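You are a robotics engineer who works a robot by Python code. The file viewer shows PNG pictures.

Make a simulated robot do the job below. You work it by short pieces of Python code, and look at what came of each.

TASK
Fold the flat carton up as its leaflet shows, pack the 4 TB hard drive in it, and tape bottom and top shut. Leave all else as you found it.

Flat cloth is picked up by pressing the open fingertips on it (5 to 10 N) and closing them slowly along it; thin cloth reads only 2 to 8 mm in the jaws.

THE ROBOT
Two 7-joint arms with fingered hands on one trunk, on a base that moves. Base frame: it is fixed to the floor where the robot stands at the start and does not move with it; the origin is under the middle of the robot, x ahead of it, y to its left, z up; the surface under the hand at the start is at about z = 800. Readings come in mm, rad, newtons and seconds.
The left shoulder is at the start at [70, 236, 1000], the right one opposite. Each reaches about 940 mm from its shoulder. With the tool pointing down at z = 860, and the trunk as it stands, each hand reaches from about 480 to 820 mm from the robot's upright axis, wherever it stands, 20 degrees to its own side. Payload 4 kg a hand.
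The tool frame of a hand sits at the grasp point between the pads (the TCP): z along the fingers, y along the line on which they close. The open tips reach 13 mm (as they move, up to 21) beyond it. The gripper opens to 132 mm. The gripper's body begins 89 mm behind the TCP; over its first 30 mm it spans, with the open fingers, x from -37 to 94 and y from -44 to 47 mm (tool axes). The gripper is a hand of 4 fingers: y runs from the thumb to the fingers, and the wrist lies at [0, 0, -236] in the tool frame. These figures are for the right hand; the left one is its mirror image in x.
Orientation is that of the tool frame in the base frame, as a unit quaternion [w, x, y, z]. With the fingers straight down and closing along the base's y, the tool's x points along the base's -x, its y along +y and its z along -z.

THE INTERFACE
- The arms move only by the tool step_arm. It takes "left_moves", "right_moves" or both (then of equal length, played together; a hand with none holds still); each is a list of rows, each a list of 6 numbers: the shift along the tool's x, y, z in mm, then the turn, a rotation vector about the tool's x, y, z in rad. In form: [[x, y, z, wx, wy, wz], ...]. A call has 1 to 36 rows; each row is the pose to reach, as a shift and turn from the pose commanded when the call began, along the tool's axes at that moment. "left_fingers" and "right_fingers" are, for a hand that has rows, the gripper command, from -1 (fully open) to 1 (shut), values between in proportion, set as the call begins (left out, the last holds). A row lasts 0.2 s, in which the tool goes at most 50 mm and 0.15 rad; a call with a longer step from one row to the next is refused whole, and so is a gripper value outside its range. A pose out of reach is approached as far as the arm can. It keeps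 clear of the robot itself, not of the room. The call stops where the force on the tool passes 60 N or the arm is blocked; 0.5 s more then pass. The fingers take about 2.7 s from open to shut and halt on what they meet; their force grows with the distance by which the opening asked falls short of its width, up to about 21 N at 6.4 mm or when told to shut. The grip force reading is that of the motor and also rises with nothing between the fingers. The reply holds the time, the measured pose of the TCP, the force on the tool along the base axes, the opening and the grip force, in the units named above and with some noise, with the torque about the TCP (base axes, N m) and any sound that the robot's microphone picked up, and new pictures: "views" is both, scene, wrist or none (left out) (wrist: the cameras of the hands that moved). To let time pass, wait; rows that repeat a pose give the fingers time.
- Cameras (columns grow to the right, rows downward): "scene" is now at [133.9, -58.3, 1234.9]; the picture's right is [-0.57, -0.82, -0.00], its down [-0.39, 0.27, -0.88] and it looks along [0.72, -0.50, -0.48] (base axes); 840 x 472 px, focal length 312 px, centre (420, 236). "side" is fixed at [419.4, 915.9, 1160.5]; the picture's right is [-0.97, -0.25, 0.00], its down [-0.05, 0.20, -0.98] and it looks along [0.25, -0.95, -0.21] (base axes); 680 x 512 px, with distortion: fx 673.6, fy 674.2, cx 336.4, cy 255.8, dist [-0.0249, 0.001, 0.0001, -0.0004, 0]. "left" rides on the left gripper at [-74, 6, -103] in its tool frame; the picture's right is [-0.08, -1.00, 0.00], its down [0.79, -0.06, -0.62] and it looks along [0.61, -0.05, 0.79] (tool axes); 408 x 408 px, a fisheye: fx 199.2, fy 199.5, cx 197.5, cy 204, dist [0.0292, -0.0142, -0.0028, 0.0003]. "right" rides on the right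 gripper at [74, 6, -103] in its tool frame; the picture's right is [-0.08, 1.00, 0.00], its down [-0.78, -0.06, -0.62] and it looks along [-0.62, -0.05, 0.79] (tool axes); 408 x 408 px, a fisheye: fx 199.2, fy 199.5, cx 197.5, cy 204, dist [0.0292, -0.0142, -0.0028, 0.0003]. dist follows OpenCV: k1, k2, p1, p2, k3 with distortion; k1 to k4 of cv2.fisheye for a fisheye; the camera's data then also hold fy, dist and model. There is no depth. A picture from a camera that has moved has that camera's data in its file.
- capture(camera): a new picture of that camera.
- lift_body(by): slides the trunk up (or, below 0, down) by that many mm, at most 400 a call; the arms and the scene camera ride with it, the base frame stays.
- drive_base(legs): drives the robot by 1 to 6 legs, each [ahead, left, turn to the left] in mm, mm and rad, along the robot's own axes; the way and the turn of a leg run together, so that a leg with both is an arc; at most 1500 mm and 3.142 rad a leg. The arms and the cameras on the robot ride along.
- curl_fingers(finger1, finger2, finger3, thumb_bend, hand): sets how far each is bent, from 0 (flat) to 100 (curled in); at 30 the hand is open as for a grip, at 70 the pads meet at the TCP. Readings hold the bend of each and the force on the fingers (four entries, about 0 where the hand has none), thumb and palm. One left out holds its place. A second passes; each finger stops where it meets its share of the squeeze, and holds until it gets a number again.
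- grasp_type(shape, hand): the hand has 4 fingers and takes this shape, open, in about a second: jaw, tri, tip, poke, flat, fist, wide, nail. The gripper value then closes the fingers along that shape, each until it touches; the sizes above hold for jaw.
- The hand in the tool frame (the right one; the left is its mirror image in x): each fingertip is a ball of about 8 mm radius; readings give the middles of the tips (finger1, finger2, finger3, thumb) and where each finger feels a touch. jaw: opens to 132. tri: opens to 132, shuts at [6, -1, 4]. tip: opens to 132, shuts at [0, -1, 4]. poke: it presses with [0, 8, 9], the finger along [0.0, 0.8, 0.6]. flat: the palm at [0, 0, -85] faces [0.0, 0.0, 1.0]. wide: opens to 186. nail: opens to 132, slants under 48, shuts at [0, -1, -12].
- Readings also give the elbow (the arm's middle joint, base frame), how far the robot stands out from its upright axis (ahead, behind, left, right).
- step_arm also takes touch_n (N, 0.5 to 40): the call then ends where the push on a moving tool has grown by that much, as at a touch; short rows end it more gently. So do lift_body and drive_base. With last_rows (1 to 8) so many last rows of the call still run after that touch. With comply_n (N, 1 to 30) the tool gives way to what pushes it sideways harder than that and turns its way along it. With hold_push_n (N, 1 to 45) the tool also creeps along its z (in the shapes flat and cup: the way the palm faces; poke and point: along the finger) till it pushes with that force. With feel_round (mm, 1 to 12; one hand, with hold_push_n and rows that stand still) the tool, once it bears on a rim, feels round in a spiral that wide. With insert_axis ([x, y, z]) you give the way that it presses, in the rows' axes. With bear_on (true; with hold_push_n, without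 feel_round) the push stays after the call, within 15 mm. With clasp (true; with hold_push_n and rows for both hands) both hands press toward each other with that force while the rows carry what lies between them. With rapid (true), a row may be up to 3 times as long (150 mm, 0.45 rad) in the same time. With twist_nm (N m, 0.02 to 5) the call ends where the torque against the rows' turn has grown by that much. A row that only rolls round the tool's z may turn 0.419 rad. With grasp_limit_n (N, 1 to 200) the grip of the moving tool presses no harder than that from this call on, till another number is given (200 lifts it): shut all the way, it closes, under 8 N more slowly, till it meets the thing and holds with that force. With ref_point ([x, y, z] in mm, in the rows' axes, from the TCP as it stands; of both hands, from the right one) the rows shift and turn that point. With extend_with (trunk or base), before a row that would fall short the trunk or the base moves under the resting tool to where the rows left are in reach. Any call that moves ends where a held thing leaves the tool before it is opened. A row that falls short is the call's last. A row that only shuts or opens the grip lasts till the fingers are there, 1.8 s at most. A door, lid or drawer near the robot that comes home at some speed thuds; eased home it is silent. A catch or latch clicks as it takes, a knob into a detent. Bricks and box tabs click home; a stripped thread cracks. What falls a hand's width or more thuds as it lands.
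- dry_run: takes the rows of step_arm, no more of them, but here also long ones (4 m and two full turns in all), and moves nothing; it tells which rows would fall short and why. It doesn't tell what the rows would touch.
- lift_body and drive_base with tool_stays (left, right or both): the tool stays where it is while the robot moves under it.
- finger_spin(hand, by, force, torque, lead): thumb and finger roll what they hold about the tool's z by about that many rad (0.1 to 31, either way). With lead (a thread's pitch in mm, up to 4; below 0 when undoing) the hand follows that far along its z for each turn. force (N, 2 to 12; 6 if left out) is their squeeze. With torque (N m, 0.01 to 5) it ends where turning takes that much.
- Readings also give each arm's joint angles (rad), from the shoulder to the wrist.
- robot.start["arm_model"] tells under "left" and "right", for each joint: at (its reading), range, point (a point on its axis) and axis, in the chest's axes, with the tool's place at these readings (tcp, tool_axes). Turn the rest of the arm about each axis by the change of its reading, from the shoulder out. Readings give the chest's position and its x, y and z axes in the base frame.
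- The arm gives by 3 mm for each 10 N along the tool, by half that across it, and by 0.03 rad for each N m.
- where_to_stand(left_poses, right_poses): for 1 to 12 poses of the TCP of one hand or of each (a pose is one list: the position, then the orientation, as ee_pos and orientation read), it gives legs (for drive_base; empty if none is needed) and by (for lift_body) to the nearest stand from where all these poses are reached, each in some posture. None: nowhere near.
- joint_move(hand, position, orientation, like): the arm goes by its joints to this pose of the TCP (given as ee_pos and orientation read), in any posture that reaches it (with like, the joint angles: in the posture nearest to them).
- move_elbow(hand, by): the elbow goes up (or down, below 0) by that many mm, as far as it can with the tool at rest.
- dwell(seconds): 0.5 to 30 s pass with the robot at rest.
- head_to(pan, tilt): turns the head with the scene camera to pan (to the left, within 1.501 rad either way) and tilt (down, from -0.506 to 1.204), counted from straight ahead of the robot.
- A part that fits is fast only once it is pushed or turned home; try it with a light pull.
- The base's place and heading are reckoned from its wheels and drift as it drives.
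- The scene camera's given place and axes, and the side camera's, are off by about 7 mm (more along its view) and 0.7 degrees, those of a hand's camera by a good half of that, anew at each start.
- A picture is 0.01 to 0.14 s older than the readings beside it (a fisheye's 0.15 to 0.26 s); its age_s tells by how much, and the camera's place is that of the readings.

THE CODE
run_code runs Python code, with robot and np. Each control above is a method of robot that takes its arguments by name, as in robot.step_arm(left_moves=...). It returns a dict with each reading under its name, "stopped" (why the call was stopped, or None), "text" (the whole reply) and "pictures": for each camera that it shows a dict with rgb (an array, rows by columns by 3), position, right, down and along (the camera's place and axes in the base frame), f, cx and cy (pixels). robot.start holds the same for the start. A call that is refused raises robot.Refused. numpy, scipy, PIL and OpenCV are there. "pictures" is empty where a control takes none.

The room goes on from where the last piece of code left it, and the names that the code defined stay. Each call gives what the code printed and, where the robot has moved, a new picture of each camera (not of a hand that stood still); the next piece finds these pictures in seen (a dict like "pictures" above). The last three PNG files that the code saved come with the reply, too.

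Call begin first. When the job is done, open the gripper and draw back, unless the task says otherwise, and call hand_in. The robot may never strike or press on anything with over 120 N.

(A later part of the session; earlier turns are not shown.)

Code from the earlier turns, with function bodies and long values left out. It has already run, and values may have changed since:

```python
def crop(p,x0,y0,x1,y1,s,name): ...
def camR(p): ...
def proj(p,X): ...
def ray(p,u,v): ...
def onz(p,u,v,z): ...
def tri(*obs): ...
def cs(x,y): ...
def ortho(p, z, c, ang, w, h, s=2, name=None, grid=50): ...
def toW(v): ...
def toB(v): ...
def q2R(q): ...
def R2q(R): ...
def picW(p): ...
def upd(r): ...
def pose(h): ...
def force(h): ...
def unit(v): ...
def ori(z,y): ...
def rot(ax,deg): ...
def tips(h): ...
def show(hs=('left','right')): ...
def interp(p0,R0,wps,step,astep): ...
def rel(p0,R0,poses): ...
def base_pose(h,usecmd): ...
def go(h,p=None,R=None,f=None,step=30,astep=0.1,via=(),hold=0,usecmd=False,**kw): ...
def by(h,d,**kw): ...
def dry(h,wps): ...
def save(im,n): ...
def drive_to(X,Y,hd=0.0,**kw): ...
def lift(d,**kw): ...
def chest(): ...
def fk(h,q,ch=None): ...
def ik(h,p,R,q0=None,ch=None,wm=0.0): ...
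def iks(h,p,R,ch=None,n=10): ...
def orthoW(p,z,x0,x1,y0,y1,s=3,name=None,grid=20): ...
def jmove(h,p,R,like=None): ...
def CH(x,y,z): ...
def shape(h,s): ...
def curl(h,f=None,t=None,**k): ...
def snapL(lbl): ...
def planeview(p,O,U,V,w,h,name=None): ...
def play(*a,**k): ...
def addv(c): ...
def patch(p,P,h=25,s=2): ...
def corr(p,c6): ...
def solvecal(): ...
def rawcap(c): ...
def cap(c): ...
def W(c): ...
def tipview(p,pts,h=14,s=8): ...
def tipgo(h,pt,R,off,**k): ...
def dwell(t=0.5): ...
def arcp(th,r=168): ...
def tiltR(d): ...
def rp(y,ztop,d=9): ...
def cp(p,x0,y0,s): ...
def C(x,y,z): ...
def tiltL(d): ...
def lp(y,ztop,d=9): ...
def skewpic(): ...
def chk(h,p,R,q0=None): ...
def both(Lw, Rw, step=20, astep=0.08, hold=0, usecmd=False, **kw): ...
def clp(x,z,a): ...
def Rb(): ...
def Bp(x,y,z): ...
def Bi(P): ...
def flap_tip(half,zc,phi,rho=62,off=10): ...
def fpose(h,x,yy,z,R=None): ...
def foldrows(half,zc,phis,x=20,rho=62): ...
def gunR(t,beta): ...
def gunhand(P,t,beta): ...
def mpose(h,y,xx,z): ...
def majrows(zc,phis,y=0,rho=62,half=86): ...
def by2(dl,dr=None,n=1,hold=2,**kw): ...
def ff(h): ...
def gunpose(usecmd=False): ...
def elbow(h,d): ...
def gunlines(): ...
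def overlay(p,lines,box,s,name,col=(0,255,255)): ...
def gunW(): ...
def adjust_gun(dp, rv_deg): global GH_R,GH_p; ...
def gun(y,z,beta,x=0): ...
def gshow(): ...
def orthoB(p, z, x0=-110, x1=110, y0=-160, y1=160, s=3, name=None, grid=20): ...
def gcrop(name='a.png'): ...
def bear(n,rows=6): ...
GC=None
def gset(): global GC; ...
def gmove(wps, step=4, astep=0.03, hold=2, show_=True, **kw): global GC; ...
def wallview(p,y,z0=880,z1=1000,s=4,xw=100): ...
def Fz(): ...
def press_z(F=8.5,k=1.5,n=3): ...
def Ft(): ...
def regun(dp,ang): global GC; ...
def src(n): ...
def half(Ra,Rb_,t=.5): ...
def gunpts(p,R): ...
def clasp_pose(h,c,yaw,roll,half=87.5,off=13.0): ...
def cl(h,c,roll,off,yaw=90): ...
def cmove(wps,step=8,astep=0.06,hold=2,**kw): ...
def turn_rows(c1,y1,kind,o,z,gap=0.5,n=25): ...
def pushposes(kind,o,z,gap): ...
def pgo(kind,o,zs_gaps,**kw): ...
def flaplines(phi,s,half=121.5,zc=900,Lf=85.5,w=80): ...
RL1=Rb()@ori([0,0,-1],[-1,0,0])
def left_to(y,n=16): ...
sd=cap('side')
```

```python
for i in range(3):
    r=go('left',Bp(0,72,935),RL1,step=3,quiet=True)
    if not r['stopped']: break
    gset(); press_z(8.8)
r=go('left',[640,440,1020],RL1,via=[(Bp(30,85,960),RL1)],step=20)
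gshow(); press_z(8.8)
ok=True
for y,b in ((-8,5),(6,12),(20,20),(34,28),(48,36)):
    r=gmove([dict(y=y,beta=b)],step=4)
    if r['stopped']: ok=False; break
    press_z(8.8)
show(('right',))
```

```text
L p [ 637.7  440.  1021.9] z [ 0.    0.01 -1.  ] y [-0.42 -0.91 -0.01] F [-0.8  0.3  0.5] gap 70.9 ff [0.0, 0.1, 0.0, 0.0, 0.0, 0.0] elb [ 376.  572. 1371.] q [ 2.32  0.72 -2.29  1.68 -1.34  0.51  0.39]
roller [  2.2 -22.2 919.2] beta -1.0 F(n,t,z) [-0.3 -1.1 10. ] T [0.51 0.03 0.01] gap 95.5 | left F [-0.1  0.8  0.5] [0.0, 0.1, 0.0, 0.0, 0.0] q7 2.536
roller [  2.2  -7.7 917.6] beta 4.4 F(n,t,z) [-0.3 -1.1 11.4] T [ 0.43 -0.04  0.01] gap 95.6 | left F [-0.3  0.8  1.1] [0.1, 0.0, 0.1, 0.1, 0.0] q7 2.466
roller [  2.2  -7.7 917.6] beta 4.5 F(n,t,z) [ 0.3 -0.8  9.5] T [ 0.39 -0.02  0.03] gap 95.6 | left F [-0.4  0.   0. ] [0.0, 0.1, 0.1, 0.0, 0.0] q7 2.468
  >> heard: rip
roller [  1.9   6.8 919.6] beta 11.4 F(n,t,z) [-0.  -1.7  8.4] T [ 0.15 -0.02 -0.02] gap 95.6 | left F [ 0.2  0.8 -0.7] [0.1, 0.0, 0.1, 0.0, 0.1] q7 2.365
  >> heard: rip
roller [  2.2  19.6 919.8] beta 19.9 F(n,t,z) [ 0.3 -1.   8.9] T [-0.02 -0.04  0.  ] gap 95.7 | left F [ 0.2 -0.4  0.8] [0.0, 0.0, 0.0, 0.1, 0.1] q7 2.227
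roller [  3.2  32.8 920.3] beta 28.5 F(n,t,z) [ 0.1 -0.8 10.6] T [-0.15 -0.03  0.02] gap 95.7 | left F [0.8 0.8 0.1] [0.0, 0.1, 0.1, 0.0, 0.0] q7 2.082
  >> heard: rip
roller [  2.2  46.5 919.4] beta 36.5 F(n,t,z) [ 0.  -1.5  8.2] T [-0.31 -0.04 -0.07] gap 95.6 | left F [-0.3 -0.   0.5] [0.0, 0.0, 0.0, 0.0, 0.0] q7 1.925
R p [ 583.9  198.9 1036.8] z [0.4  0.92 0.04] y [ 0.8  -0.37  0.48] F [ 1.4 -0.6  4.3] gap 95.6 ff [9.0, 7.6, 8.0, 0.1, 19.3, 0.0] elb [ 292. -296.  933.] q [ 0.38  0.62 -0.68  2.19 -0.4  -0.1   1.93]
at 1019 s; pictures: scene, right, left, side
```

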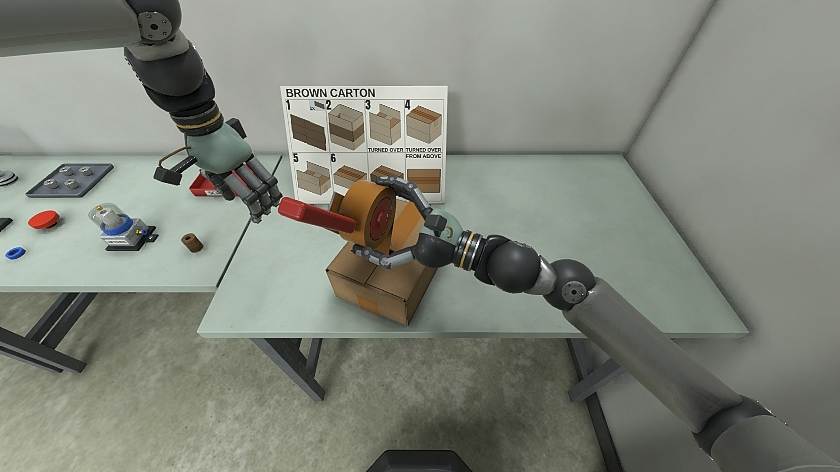

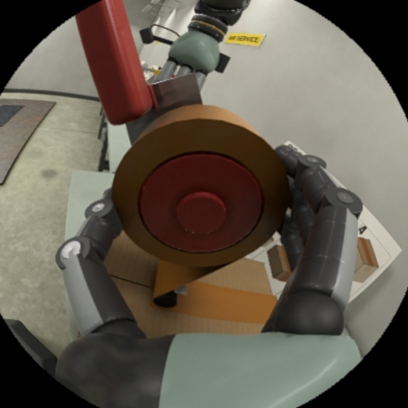

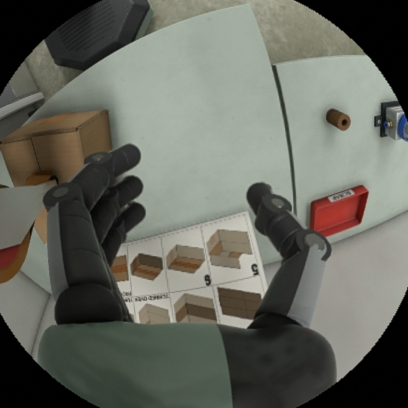

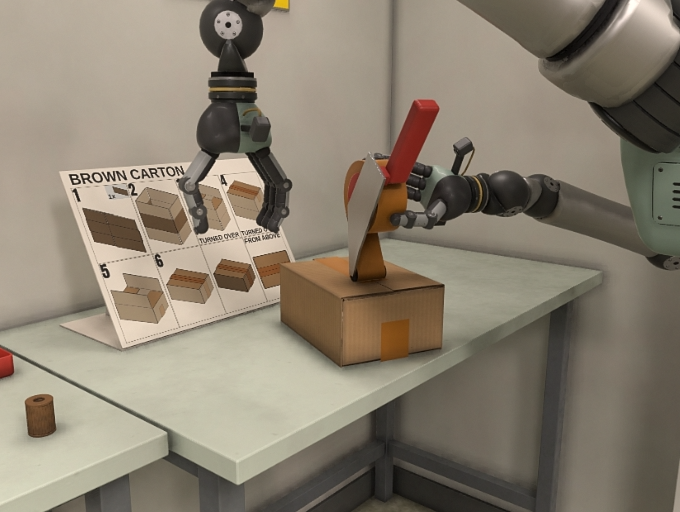

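```python
for y,b in ((62,44),(76,52),(90,59),(104,65)):
    r=gmove([dict(y=y,beta=b,x=-1)],step=4)
    if r['stopped']: ok=False; break
    press_z(8.8)
show(('right',)); print(GC)
if ok:
    r=go('left',Bp(0,-12,945),RL1,via=[(Bp(120,-30,990),RL1),(Bp(20,-20,975),RL1)],step=20,quiet=True)
    r=go('left',Bp(0,-12,917),RL1,step=4,hold=1,quiet=True)
    bear(20); gshow()
pc=cap('right'); overlay(pc,gunW(),(100,220,280,350),6,'a.png')
sd=cap('side'); overlay(sd,gunW(),(270,130,560,380),3.5,'b.png');
```

```text
>> heard: rip
roller [ -0.1  58.6 919.5] beta 44.7 F(n,t,z) [ 0.  -0.6  8.7] T [-0.41 -0.1   0.  ] gap 95.6 | left F [-0.5 -1.5 -0.9] [0.0, 0.0, 0.0, 0.0, 0.0] q7 1.747
roller [  1.8  73.4 918.1] beta 52.8 F(n,t,z) [ 0.4 -0.7  8.5] T [-0.54 -0.05 -0.02] gap 96.1 | left F [ 0.  -0.3 -1. ] [0.0, 0.1, 0.0, 0.1, 0.1] q7 1.548
  >> heard: rip
roller [  0.4  88.4 919.4] beta 59.8 F(n,t,z) [-0.9 -0.8  7.2] T [-0.57 -0.1   0.  ] gap 96.1 | left F [ 0.3 -0.1  0.4] [0.1, 0.0, 0.0, 0.1, 0.1] q7 1.367
  >> heard: rip
roller [  1.1 101.8 918.9] beta 66.3 F(n,t,z) [ 0.1 -1.   7.6] T [-0.67 -0.15 -0.04] gap 96.2 | left F [-0.   0.3  0.5] [0.0, 0.0, 0.0, 0.0, 0.0] q7 1.18
R p [ 482.2  245.1 1012.8] z [0.39 0.92 0.02] y [ 0.47 -0.22  0.85] F [ 0.9 -0.3  3.7] gap 96.2 ff [9.1, 7.7, 8.0, 0.0, 19.9, 0.1] elb [ 240. -283.  901.] q [ 0.2   0.59 -0.85  2.37 -0.25 -0.29  1.18]
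{'x': -1, 'y': 104, 'z': np.float64(913.7666666666667), 'beta': 65}
[]
[[-42.6, 9.7, 912.4], [-42.3, -12.8, 912.3], [-42.4, -35.8, 913.3], [45.9, -13.6, 914.7]]
roller [ -0.5 102.5 918.1] beta 66.2 F(n,t,z) [ 0.9 -0.1  6.9] T [-0.66 -0.11  0.05] gap 96.1 | left F [ 1.1  2.1 22. ] [6.6, 4.8, 5.6, 0.0, 4.2] q7 1.185
at 1033 s; pictures: scene, right, left, side, a.png, b.png
```

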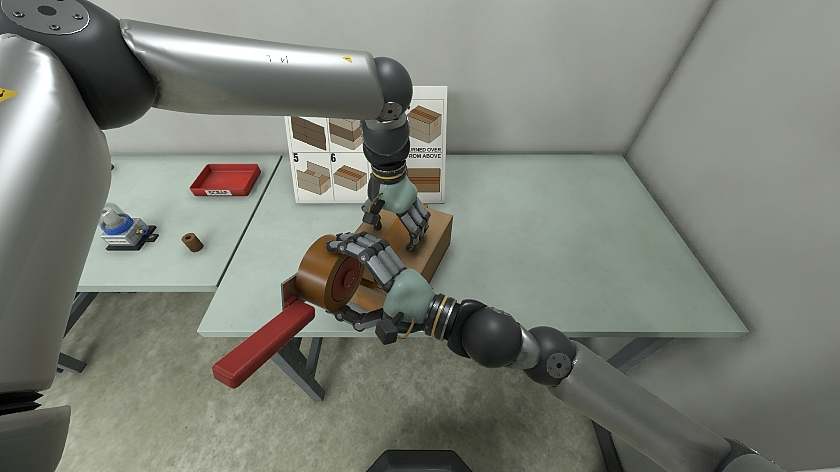

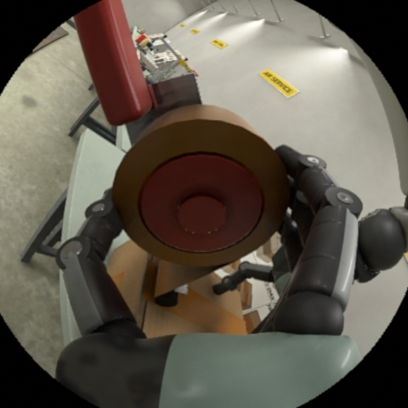

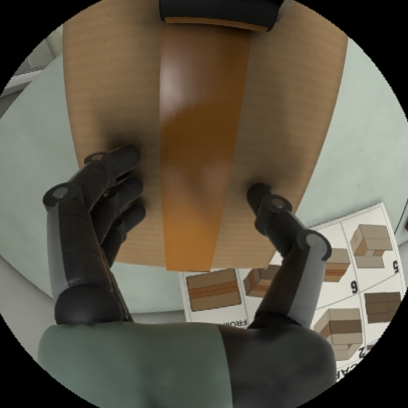

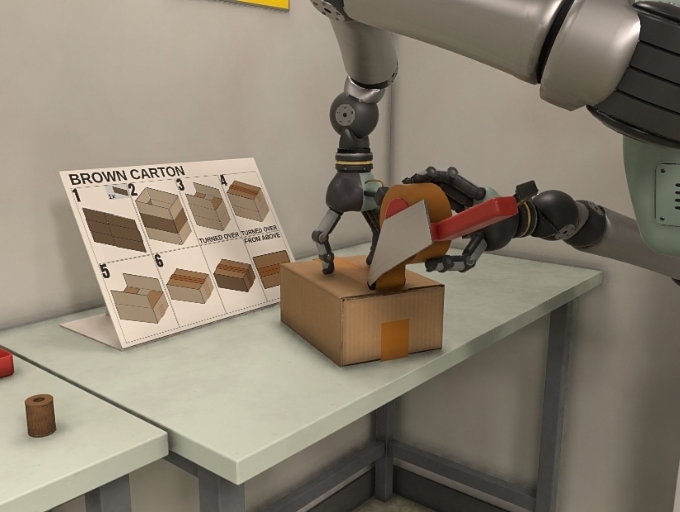

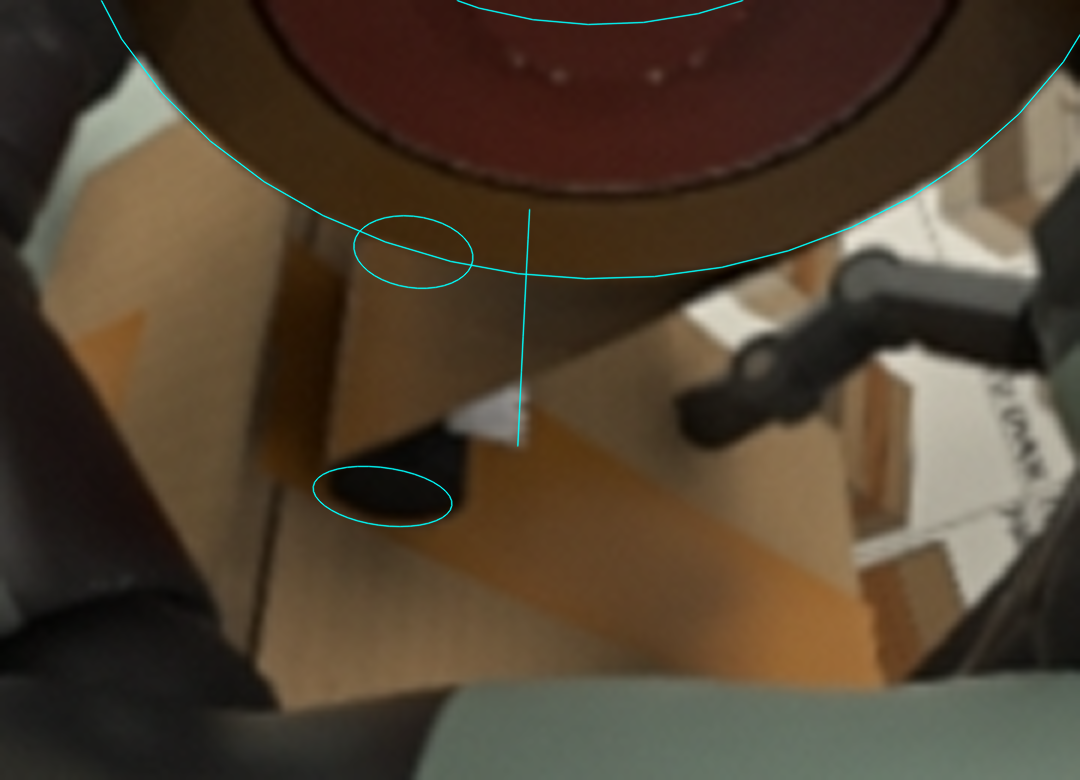

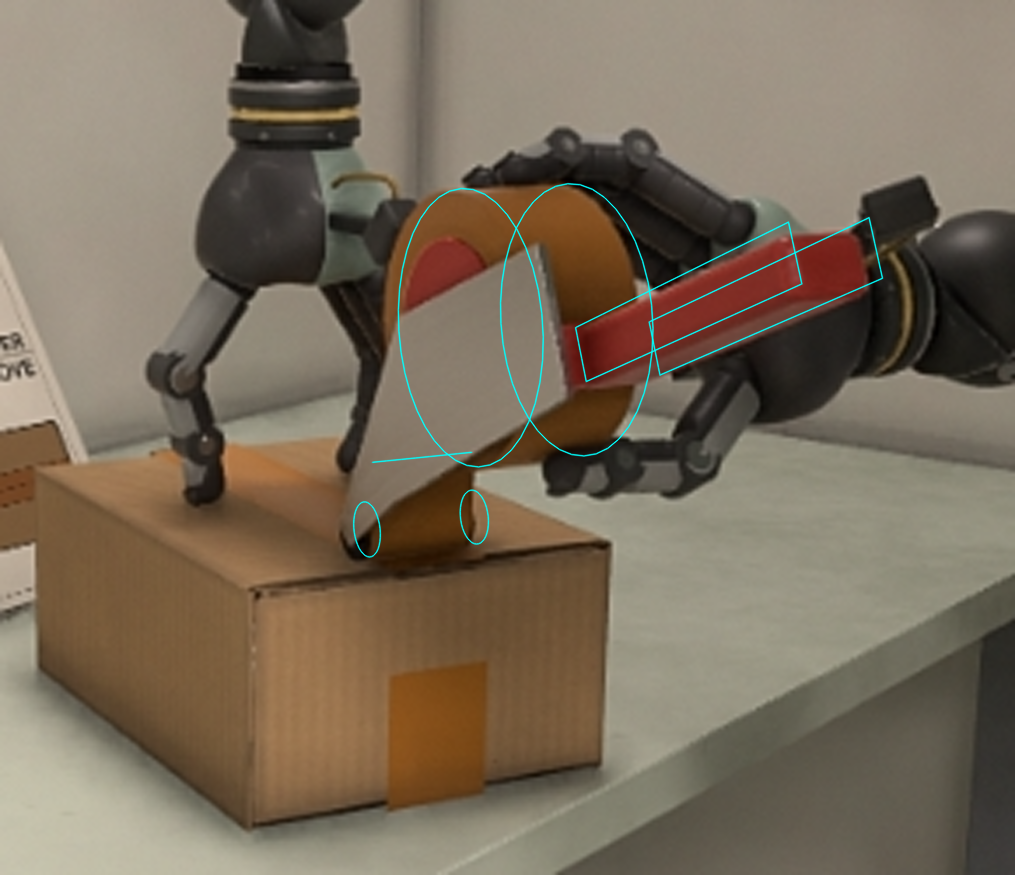

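```python
r=gmove([dict(y=112,x=-2.5,z=912.5),dict(y=120)],step=3)
for y,z in ((127,912),(133,909.5),(136.5,905),(137,898)):
    r=gmove([dict(y=y,z=z)],step=1.5)
    if r['stopped'] or np.hypot(Ft(),Fz())>13: break
else:
    for i in range(6):
        f=Ft()
        if f>6.3: break
        gmove([dict(y=GC['y']-np.clip((7.2-f)/1.0,1,3.5))],step=1.5,hold=3)
print(GC); gcrop('a.png')
```

```text
roller [ -1.5 116.7 917.3] beta 66.3 F(n,t,z) [-0.2 -0.7  7.4] T [-0.71 -0.09 -0.02] gap 96.1 | left F [ 0.8  2.6 21.6] [4.5, 9.5, 2.7, 0.1, 4.2] q7 1.141
roller [ -2.4 127.9 913.4] beta 64.9 F(n,t,z) [-0.3  3.   3.3] T [-0.06  0.01  0.02] gap 95.4 | left F [ 0.3  1.9 21.2] [7.8, 5.2, 1.2, 0.0, 6.5] q7 1.141
roller [ -2.2 134.2 909.5] beta 65.0 F(n,t,z) [-0.6  1.9  0.4] T [0.08 0.03 0.02] gap 94.3 | left F [ 0.4  2.  19.8] [8.7, 3.7, 3.0, 0.1, 5.1] q7 1.117
roller [ -2.4 135.5 905. ] beta 65.3 F(n,t,z) [-0.1 -0.  -0.4] T [-0.06  0.05  0.  ] gap 94.3 | left F [ 0.7  4.1 21.3] [4.5, 5.2, 4.1, 0.0, 7.5] q7 1.093
roller [ -2.1 136.3 898.8] beta 65.2 F(n,t,z) [ 0.5  0.5 -0.9] T [-0.04  0.03  0.  ] gap 94.3 | left F [ 0.7  1.8 20.3] [9.8, 4.6, 3.4, 0.0, 2.8] q7 1.079
roller [ -2.  134.  897.7] beta 64.7 F(n,t,z) [-0.3  2.2 -0.4] T [0.18 0.08 0.04] gap 94.1 | left F [-0.3  1.7 20.5] [7.8, 2.7, 4.8, 0.1, 5.3] q7 1.094
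  >> heard: rip
roller [ -2.1 133.6 898.6] beta 64.2 F(n,t,z) [ 0.3  5.8 -0.1] T [0.46 0.07 0.06] gap 93.8 | left F [ 0.6  2.7 20.8] [4.4, 5.8, 3.5, 0.0, 7.4] q7 1.114
roller [ -2.3 133.4 898.5] beta 64.0 F(n,t,z) [-0.8  6.7 -0.7] T [0.56 0.1  0.06] gap 93.8 | left F [ 0.2  1.3 20.3] [4.8, 4.8, 5.0, 0.0, 5.5] q7 1.119
{'x': -2.5, 'y': np.float64(128.63579701541775), 'z': 898, 'beta': 65}
at 1045 s; pictures: scene, right, side, a.png
```

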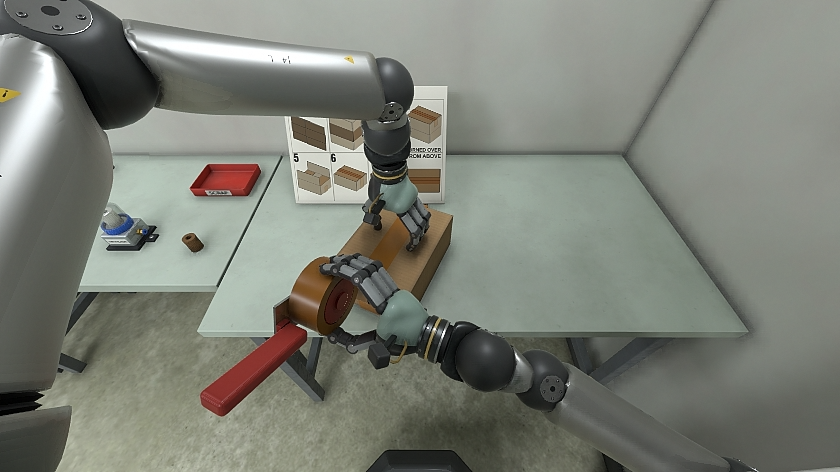

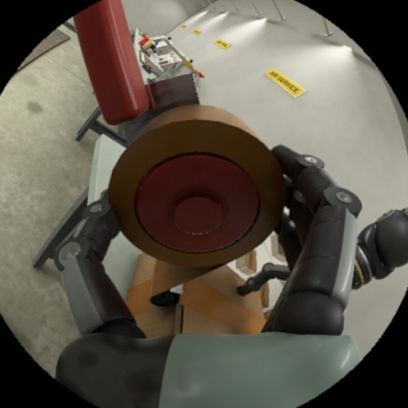

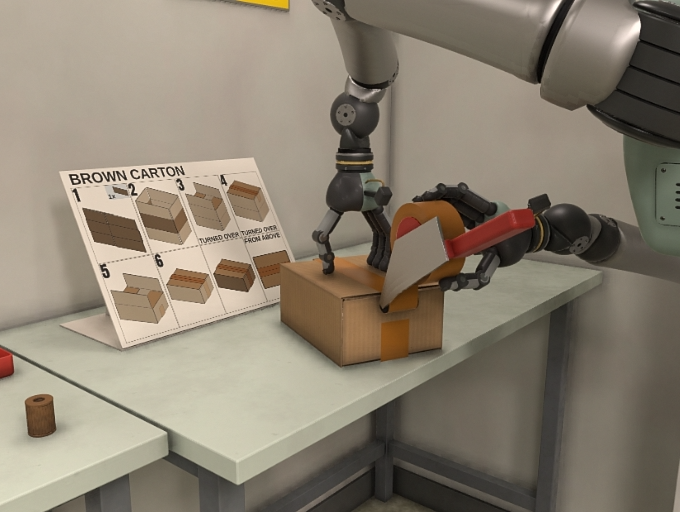

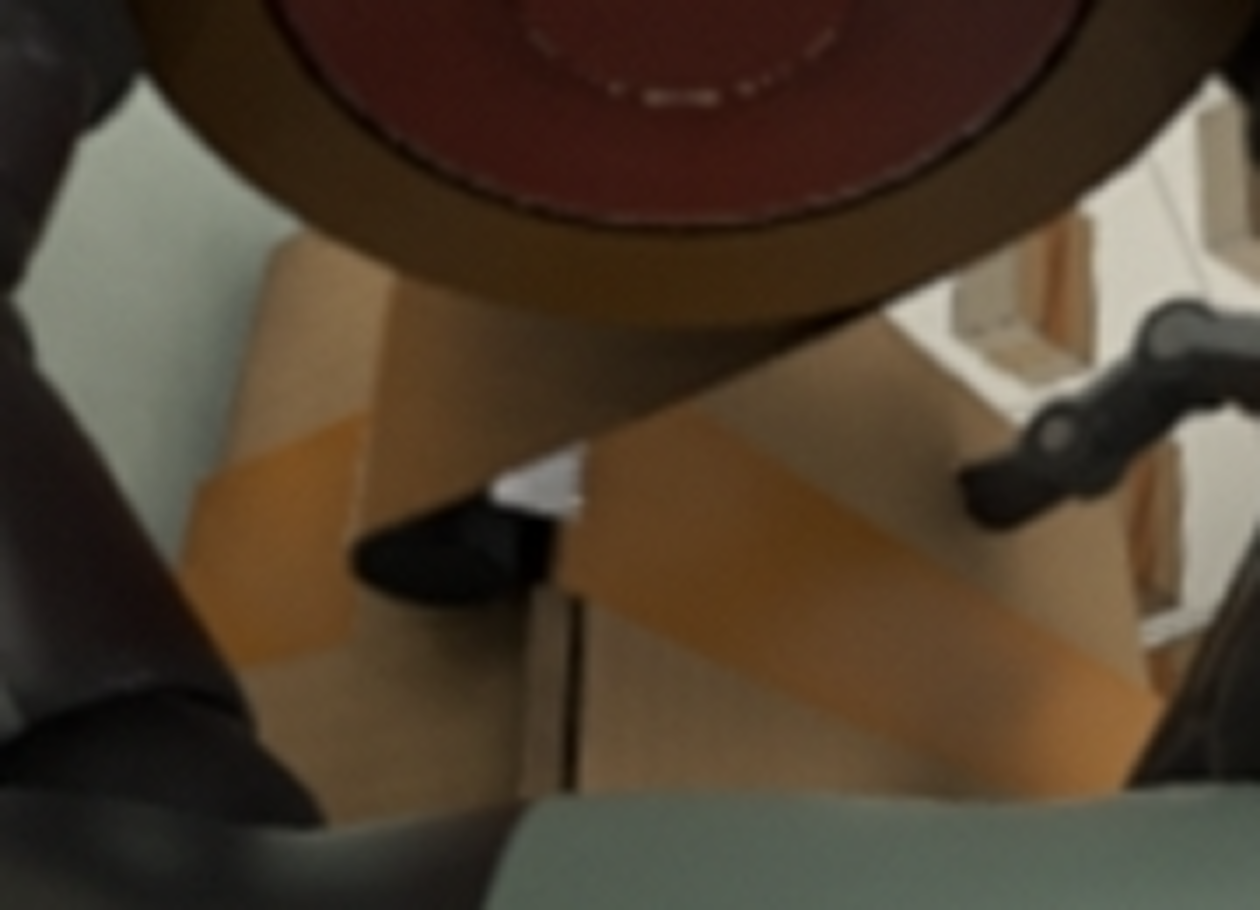

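```python
def press_t(F=7.2):
    for i in range(3):
        f=Ft()
        if abs(f-F)<1.4: break
        gmove([dict(y=GC['y']-np.clip((F-f)/1.1,-3,3))],step=1.5,hold=3)
for z in (888,877,866,854,843):
    r=gmove([dict(z=z)],step=3)
    if r['stopped'] or abs(Fz())>6: break
    press_t()
show(('right',)); print(GC); gcrop('a.png')
sd=cap('side'); crop(sd,300,210,520,390,4.5,'b.png')
```

```text
>> heard: rip
roller [ -2.1 132.4 886.9] beta 64.0 F(n,t,z) [-0.1  6.   0.4] T [0.62 0.08 0.03] gap 93.7 | left F [ 1.1  1.6 20. ] [6.4, 4.9, 5.5, 0.1, 3.7] q7 1.101
roller [ -2.3 133.3 874.9] beta 63.8 F(n,t,z) [ 0.   6.3 -0.6] T [0.58 0.05 0.04] gap 93.7 | left F [ 0.3  1.1 20.6] [9.1, 5.2, 0.9, 0.0, 4.6] q7 1.075
  >> heard: rip
roller [ -1.4 133.8 863.8] beta 63.8 F(n,t,z) [ 0.4  6.9 -0.3] T [0.62 0.11 0.03] gap 93.7 | left F [ 0.   1.4 20.4] [9.3, 3.2, 2.4, 0.0, 5.5] q7 1.052
  >> heard: snap, rip
roller [ -0.7 133.3 852. ] beta 64.0 F(n,t,z) [-0.   5.5  1.4] T [0.52 0.08 0.05] gap 93.7 | left F [ 0.7  1.3 21.4] [1.8, 7.2, 6.5, 0.1, 5.0] q7 1.03
roller [ -1.6 133.2 851.4] beta 63.6 F(n,t,z) [ 0.1  8.4 -0.1] T [ 0.72 -0.01  0.03] gap 93.4 | left F [ 0.9  0.8 19.8] [6.5, 5.0, 3.0, 0.0, 5.9] q7 1.042
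  >> heard: rip
roller [ -1.4 133.6 841.3] beta 63.8 F(n,t,z) [-0.5  7.   1.3] T [0.66 0.08 0.02] gap 93.4 | left F [ 1.4  1.6 20.4] [6.8, 5.1, 3.8, 0.0, 5.0] q7 1.021
R p [456.2 254.1 938.4] z [0.38 0.92 0.02] y [ 0.51 -0.23  0.83] F [-6.6  2.5 -2.6] gap 93.4 ff [5.1, 5.7, 6.5, 0.0, 22.4, 0.0] elb [ 200. -282.  893.] q [ 0.07  0.58 -0.93  2.25 -0.16 -0.15  1.02]
{'x': -2.5, 'y': np.float64(127.11917971903785), 'z': 843, 'beta': 65}
at 1055 s; pictures: scene, right, side, a.png, b.png
```

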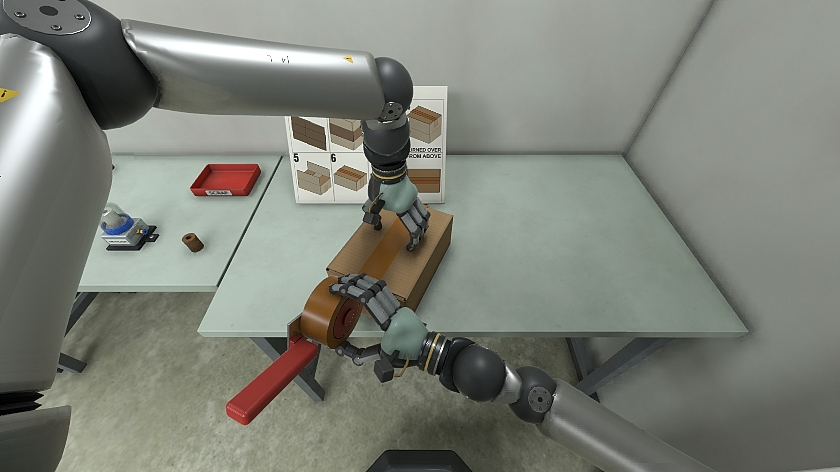

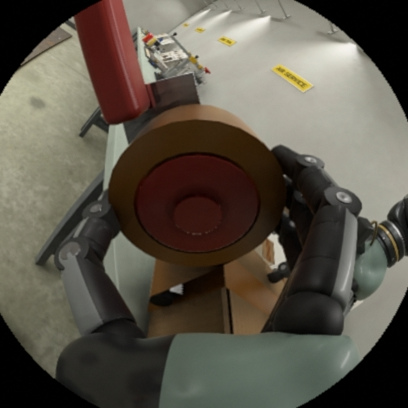

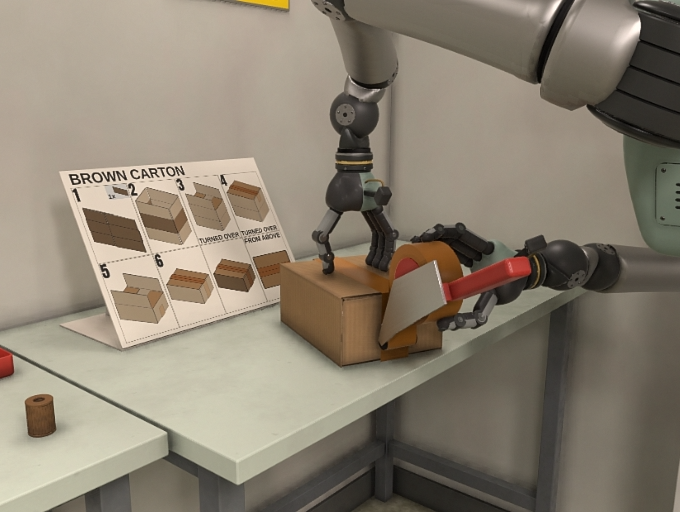

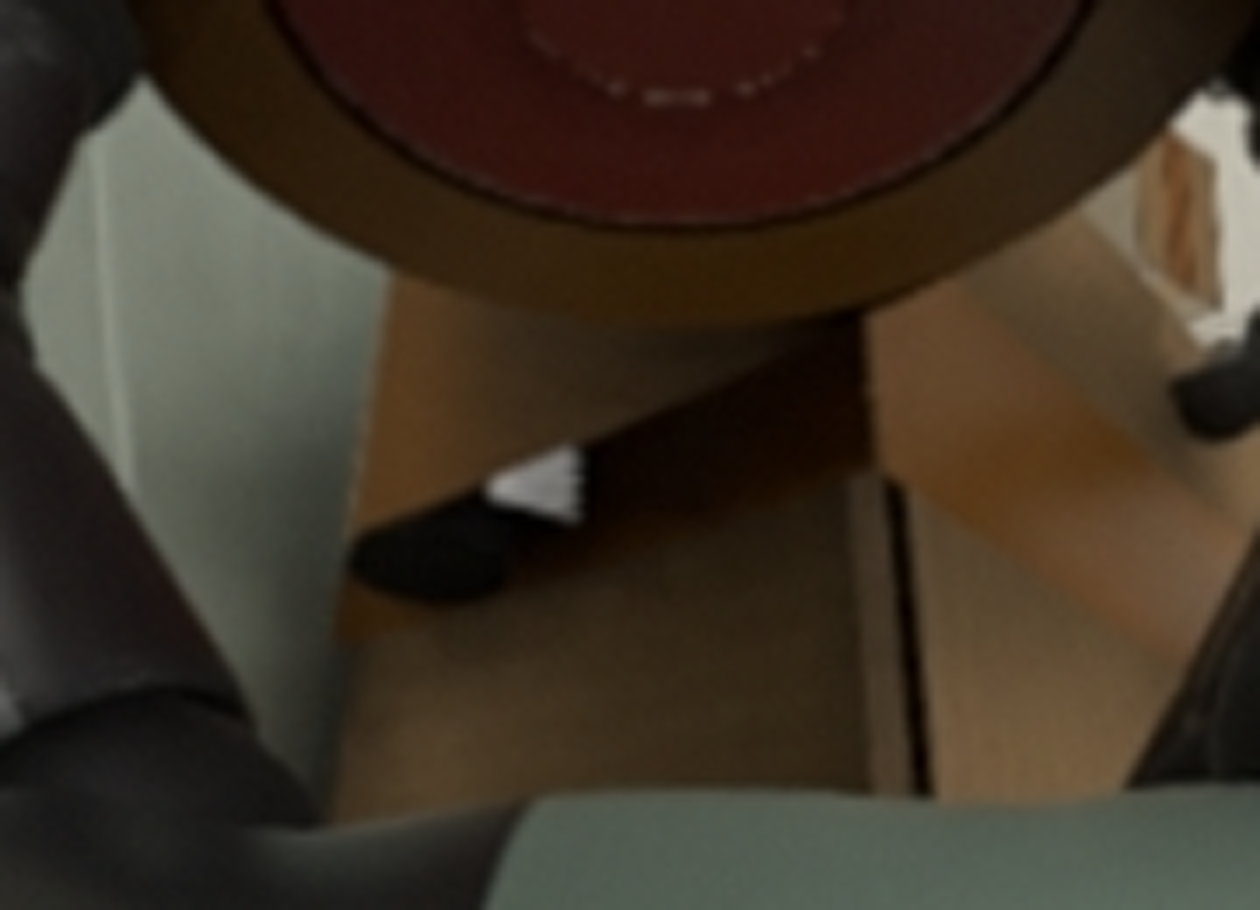

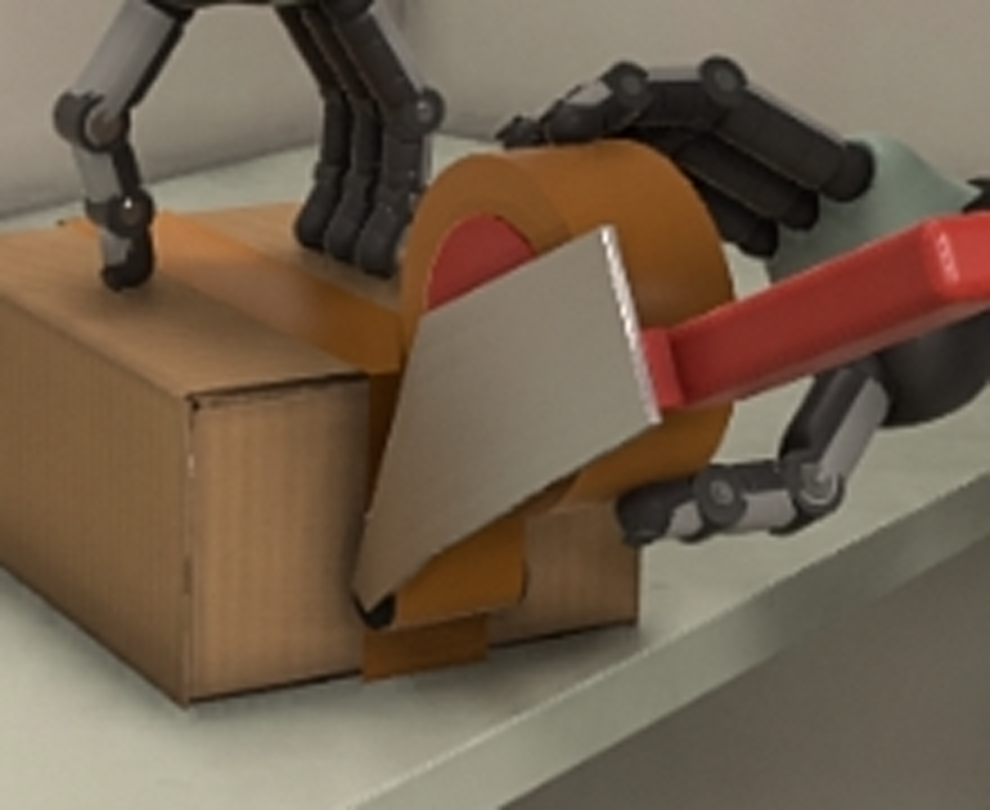

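```python
snapped=False
for b in (58,52,48,45,43,41.5,40,38.5):
    r=gmove([dict(beta=b)],astep=0.02)
    if 'snap' in r['text']: snapped=True; break
    if r['stopped'] or Ft()>14: break
    if Ft()<4.5 or Ft()>10: press_t(7)
print(snapped,GC); gcrop('a.png')
```

```text
roller [ -1.4 131.3 841.4] beta 56.8 F(n,t,z) [-0.3  6.3 -0.4] T [0.62 0.05 0.02] gap 93.4 | left F [ 0.  -0.1 21.7] [7.7, 5.1, 1.0, 0.0, 6.7] q7 1.175
roller [ -1.6 130.8 841.5] beta 51.0 F(n,t,z) [-1.4  6.8 -0.4] T [0.67 0.05 0.05] gap 93.2 | left F [ 0.5  0.3 20. ] [9.4, 3.9, 3.8, 0.0, 2.7] q7 1.309
roller [ -2.4 130.9 841.7] beta 47.2 F(n,t,z) [0.4 5.3 0.7] T [0.62 0.09 0.06] gap 93.2 | left F [ 1.2  1.5 20.3] [10.5, 2.8, 0.7, 0.1, 6.9] q7 1.393
roller [ -2.1 129.4 840.8] beta 44.0 F(n,t,z) [ 0.5  4.9 -1. ] T [0.62 0.08 0.04] gap 93.2 | left F [ 0.4  0.7 20.9] [7.3, 1.3, 6.3, 0.0, 5.3] q7 1.461
roller [ -1.3 130.3 841.4] beta 42.5 F(n,t,z) [0.9 7.9 0.3] T [0.38 0.01 0.01] gap 93.1 | left F [-0.7  0.7 20.8] [6.5, 6.9, 1.8, 0.0, 5.3] q7 1.496
roller [ -2.5 131.7 843.2] beta 40.9 F(n,t,z) [-0.7  8.3  1.9] T [0.4  0.01 0.05] gap 93.1 | left F [ 0.5 -0.3 20. ] [9.6, 2.8, 2.6, 0.0, 5.1] q7 1.527
roller [ -0.2 132.5 843.9] beta 39.4 F(n,t,z) [-1.5  9.   0.9] T [0.48 0.13 0.14] gap 92.8 | left F [ 0.4  0.9 20.1] [9.6, 2.6, 2.9, 0.0, 5.2] q7 1.564
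roller [ -2.1 135.5 844.3] beta 37.5 F(n,t,z) [-0.4 11.   2. ] T [0.58 0.07 0.04] gap 92.8 | left F [-1.  -0.7 20.4] [0.1, 12.8, 0.3, 0.0, 7.4] q7 1.604
roller [ -0.  135.  843.5] beta 38.2 F(n,t,z) [0.6 8.1 2.5] T [0.4  0.01 0.02] gap 92.8 | left F [-0.5  0.8 19.9] [4.4, 8.9, 0.5, 0.0, 6.6] q7 1.59
False {'x': -2.5, 'y': np.float64(130.11917971903785), 'z': 843, 'beta': 38.5}
at 1067 s; pictures: scene, right, side, a.png
```

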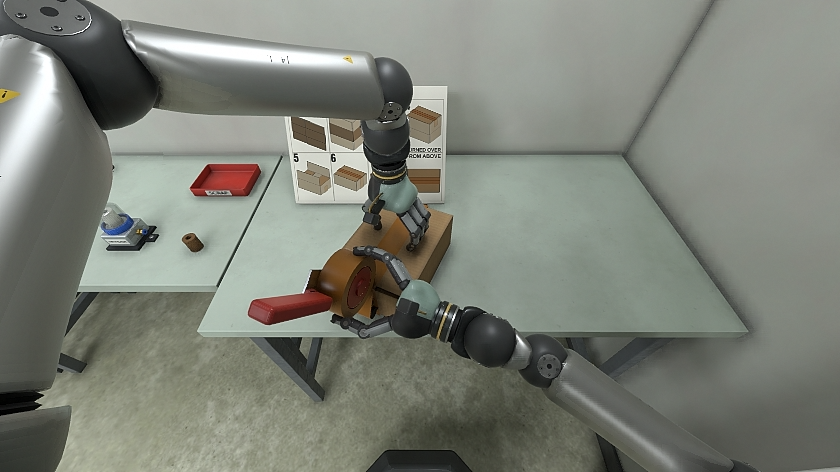

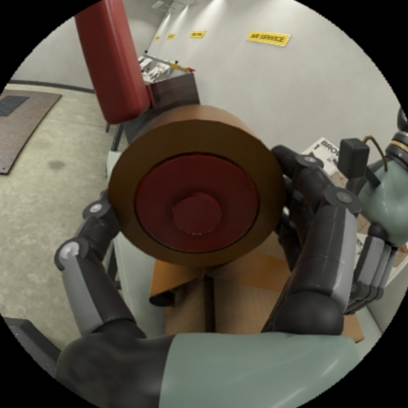

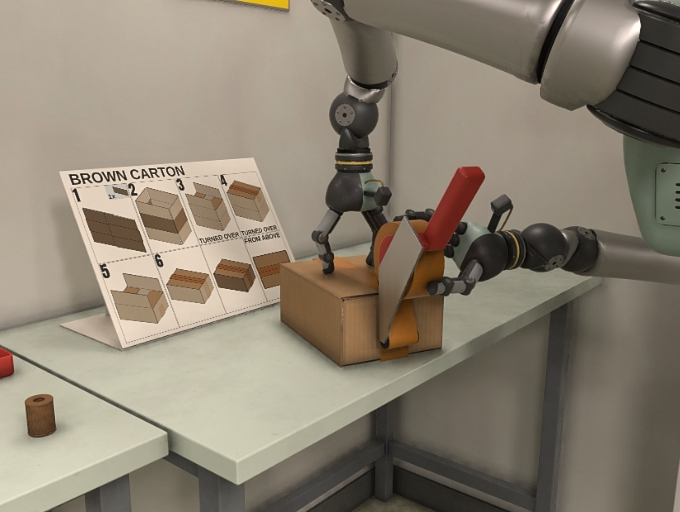

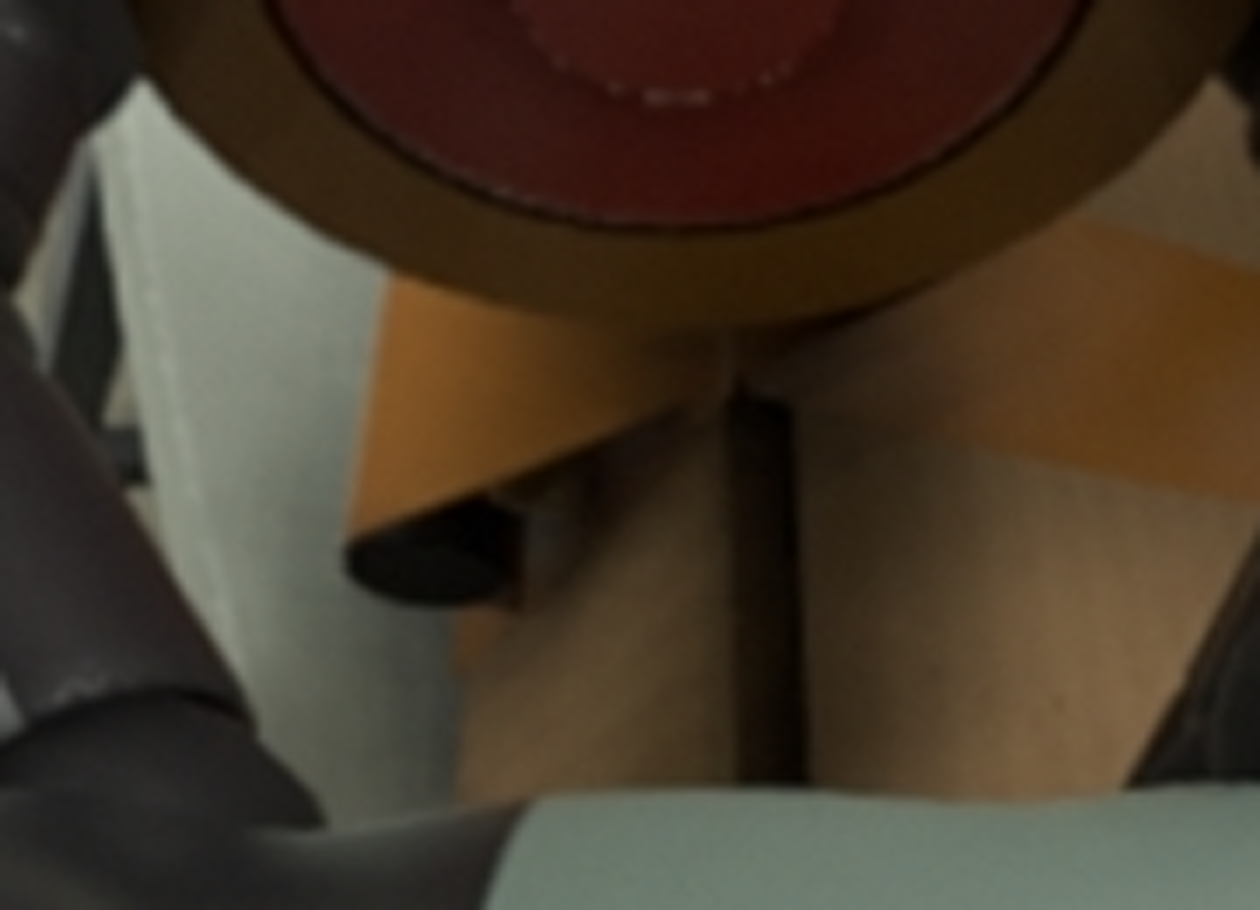

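```python
for y in (138,144,150,158):
    r=gmove([dict(y=y)],step=2)
    if r['stopped'] or Ft()<-5: break
gcrop('a.png')
sd=cap('side'); crop(sd,330,250,470,380,7,'b.png')
```

```text
roller [ -2.9 136.6 843.3] beta 38.6 F(n,t,z) [-0.6 -0.8 -0.2] T [-0.08  0.06  0.  ] gap 93.7 | left F [-0.4  2.3 20.7] [5.2, 2.7, 7.5, 0.1, 5.6] q7 1.564
roller [ -1.1 144.3 843.3] beta 38.6 F(n,t,z) [ 0.5  0.1 -0.3] T [-0.04  0.02  0.  ] gap 93.8 | left F [-0.1  1.9 21. ] [3.7, 6.9, 5.9, 0.0, 4.4] q7 1.546
roller [ -2.4 150.1 843. ] beta 38.6 F(n,t,z) [-0.  -0.4 -0.6] T [-0.03  0.07  0.02] gap 93.9 | left F [ 0.7  1.9 20.9] [6.5, 2.8, 5.6, 0.0, 5.8] q7 1.534
roller [ -3.1 157.6 843.8] beta 38.6 F(n,t,z) [0.  0.4 0. ] T [-0.07  0.03  0.04] gap 93.9 | left F [-0.8  2.6 20.4] [8.3, 1.7, 5.0, 0.0, 5.6] q7 1.513
at 1072 s; pictures: scene, right, side, a.png, b.png
```

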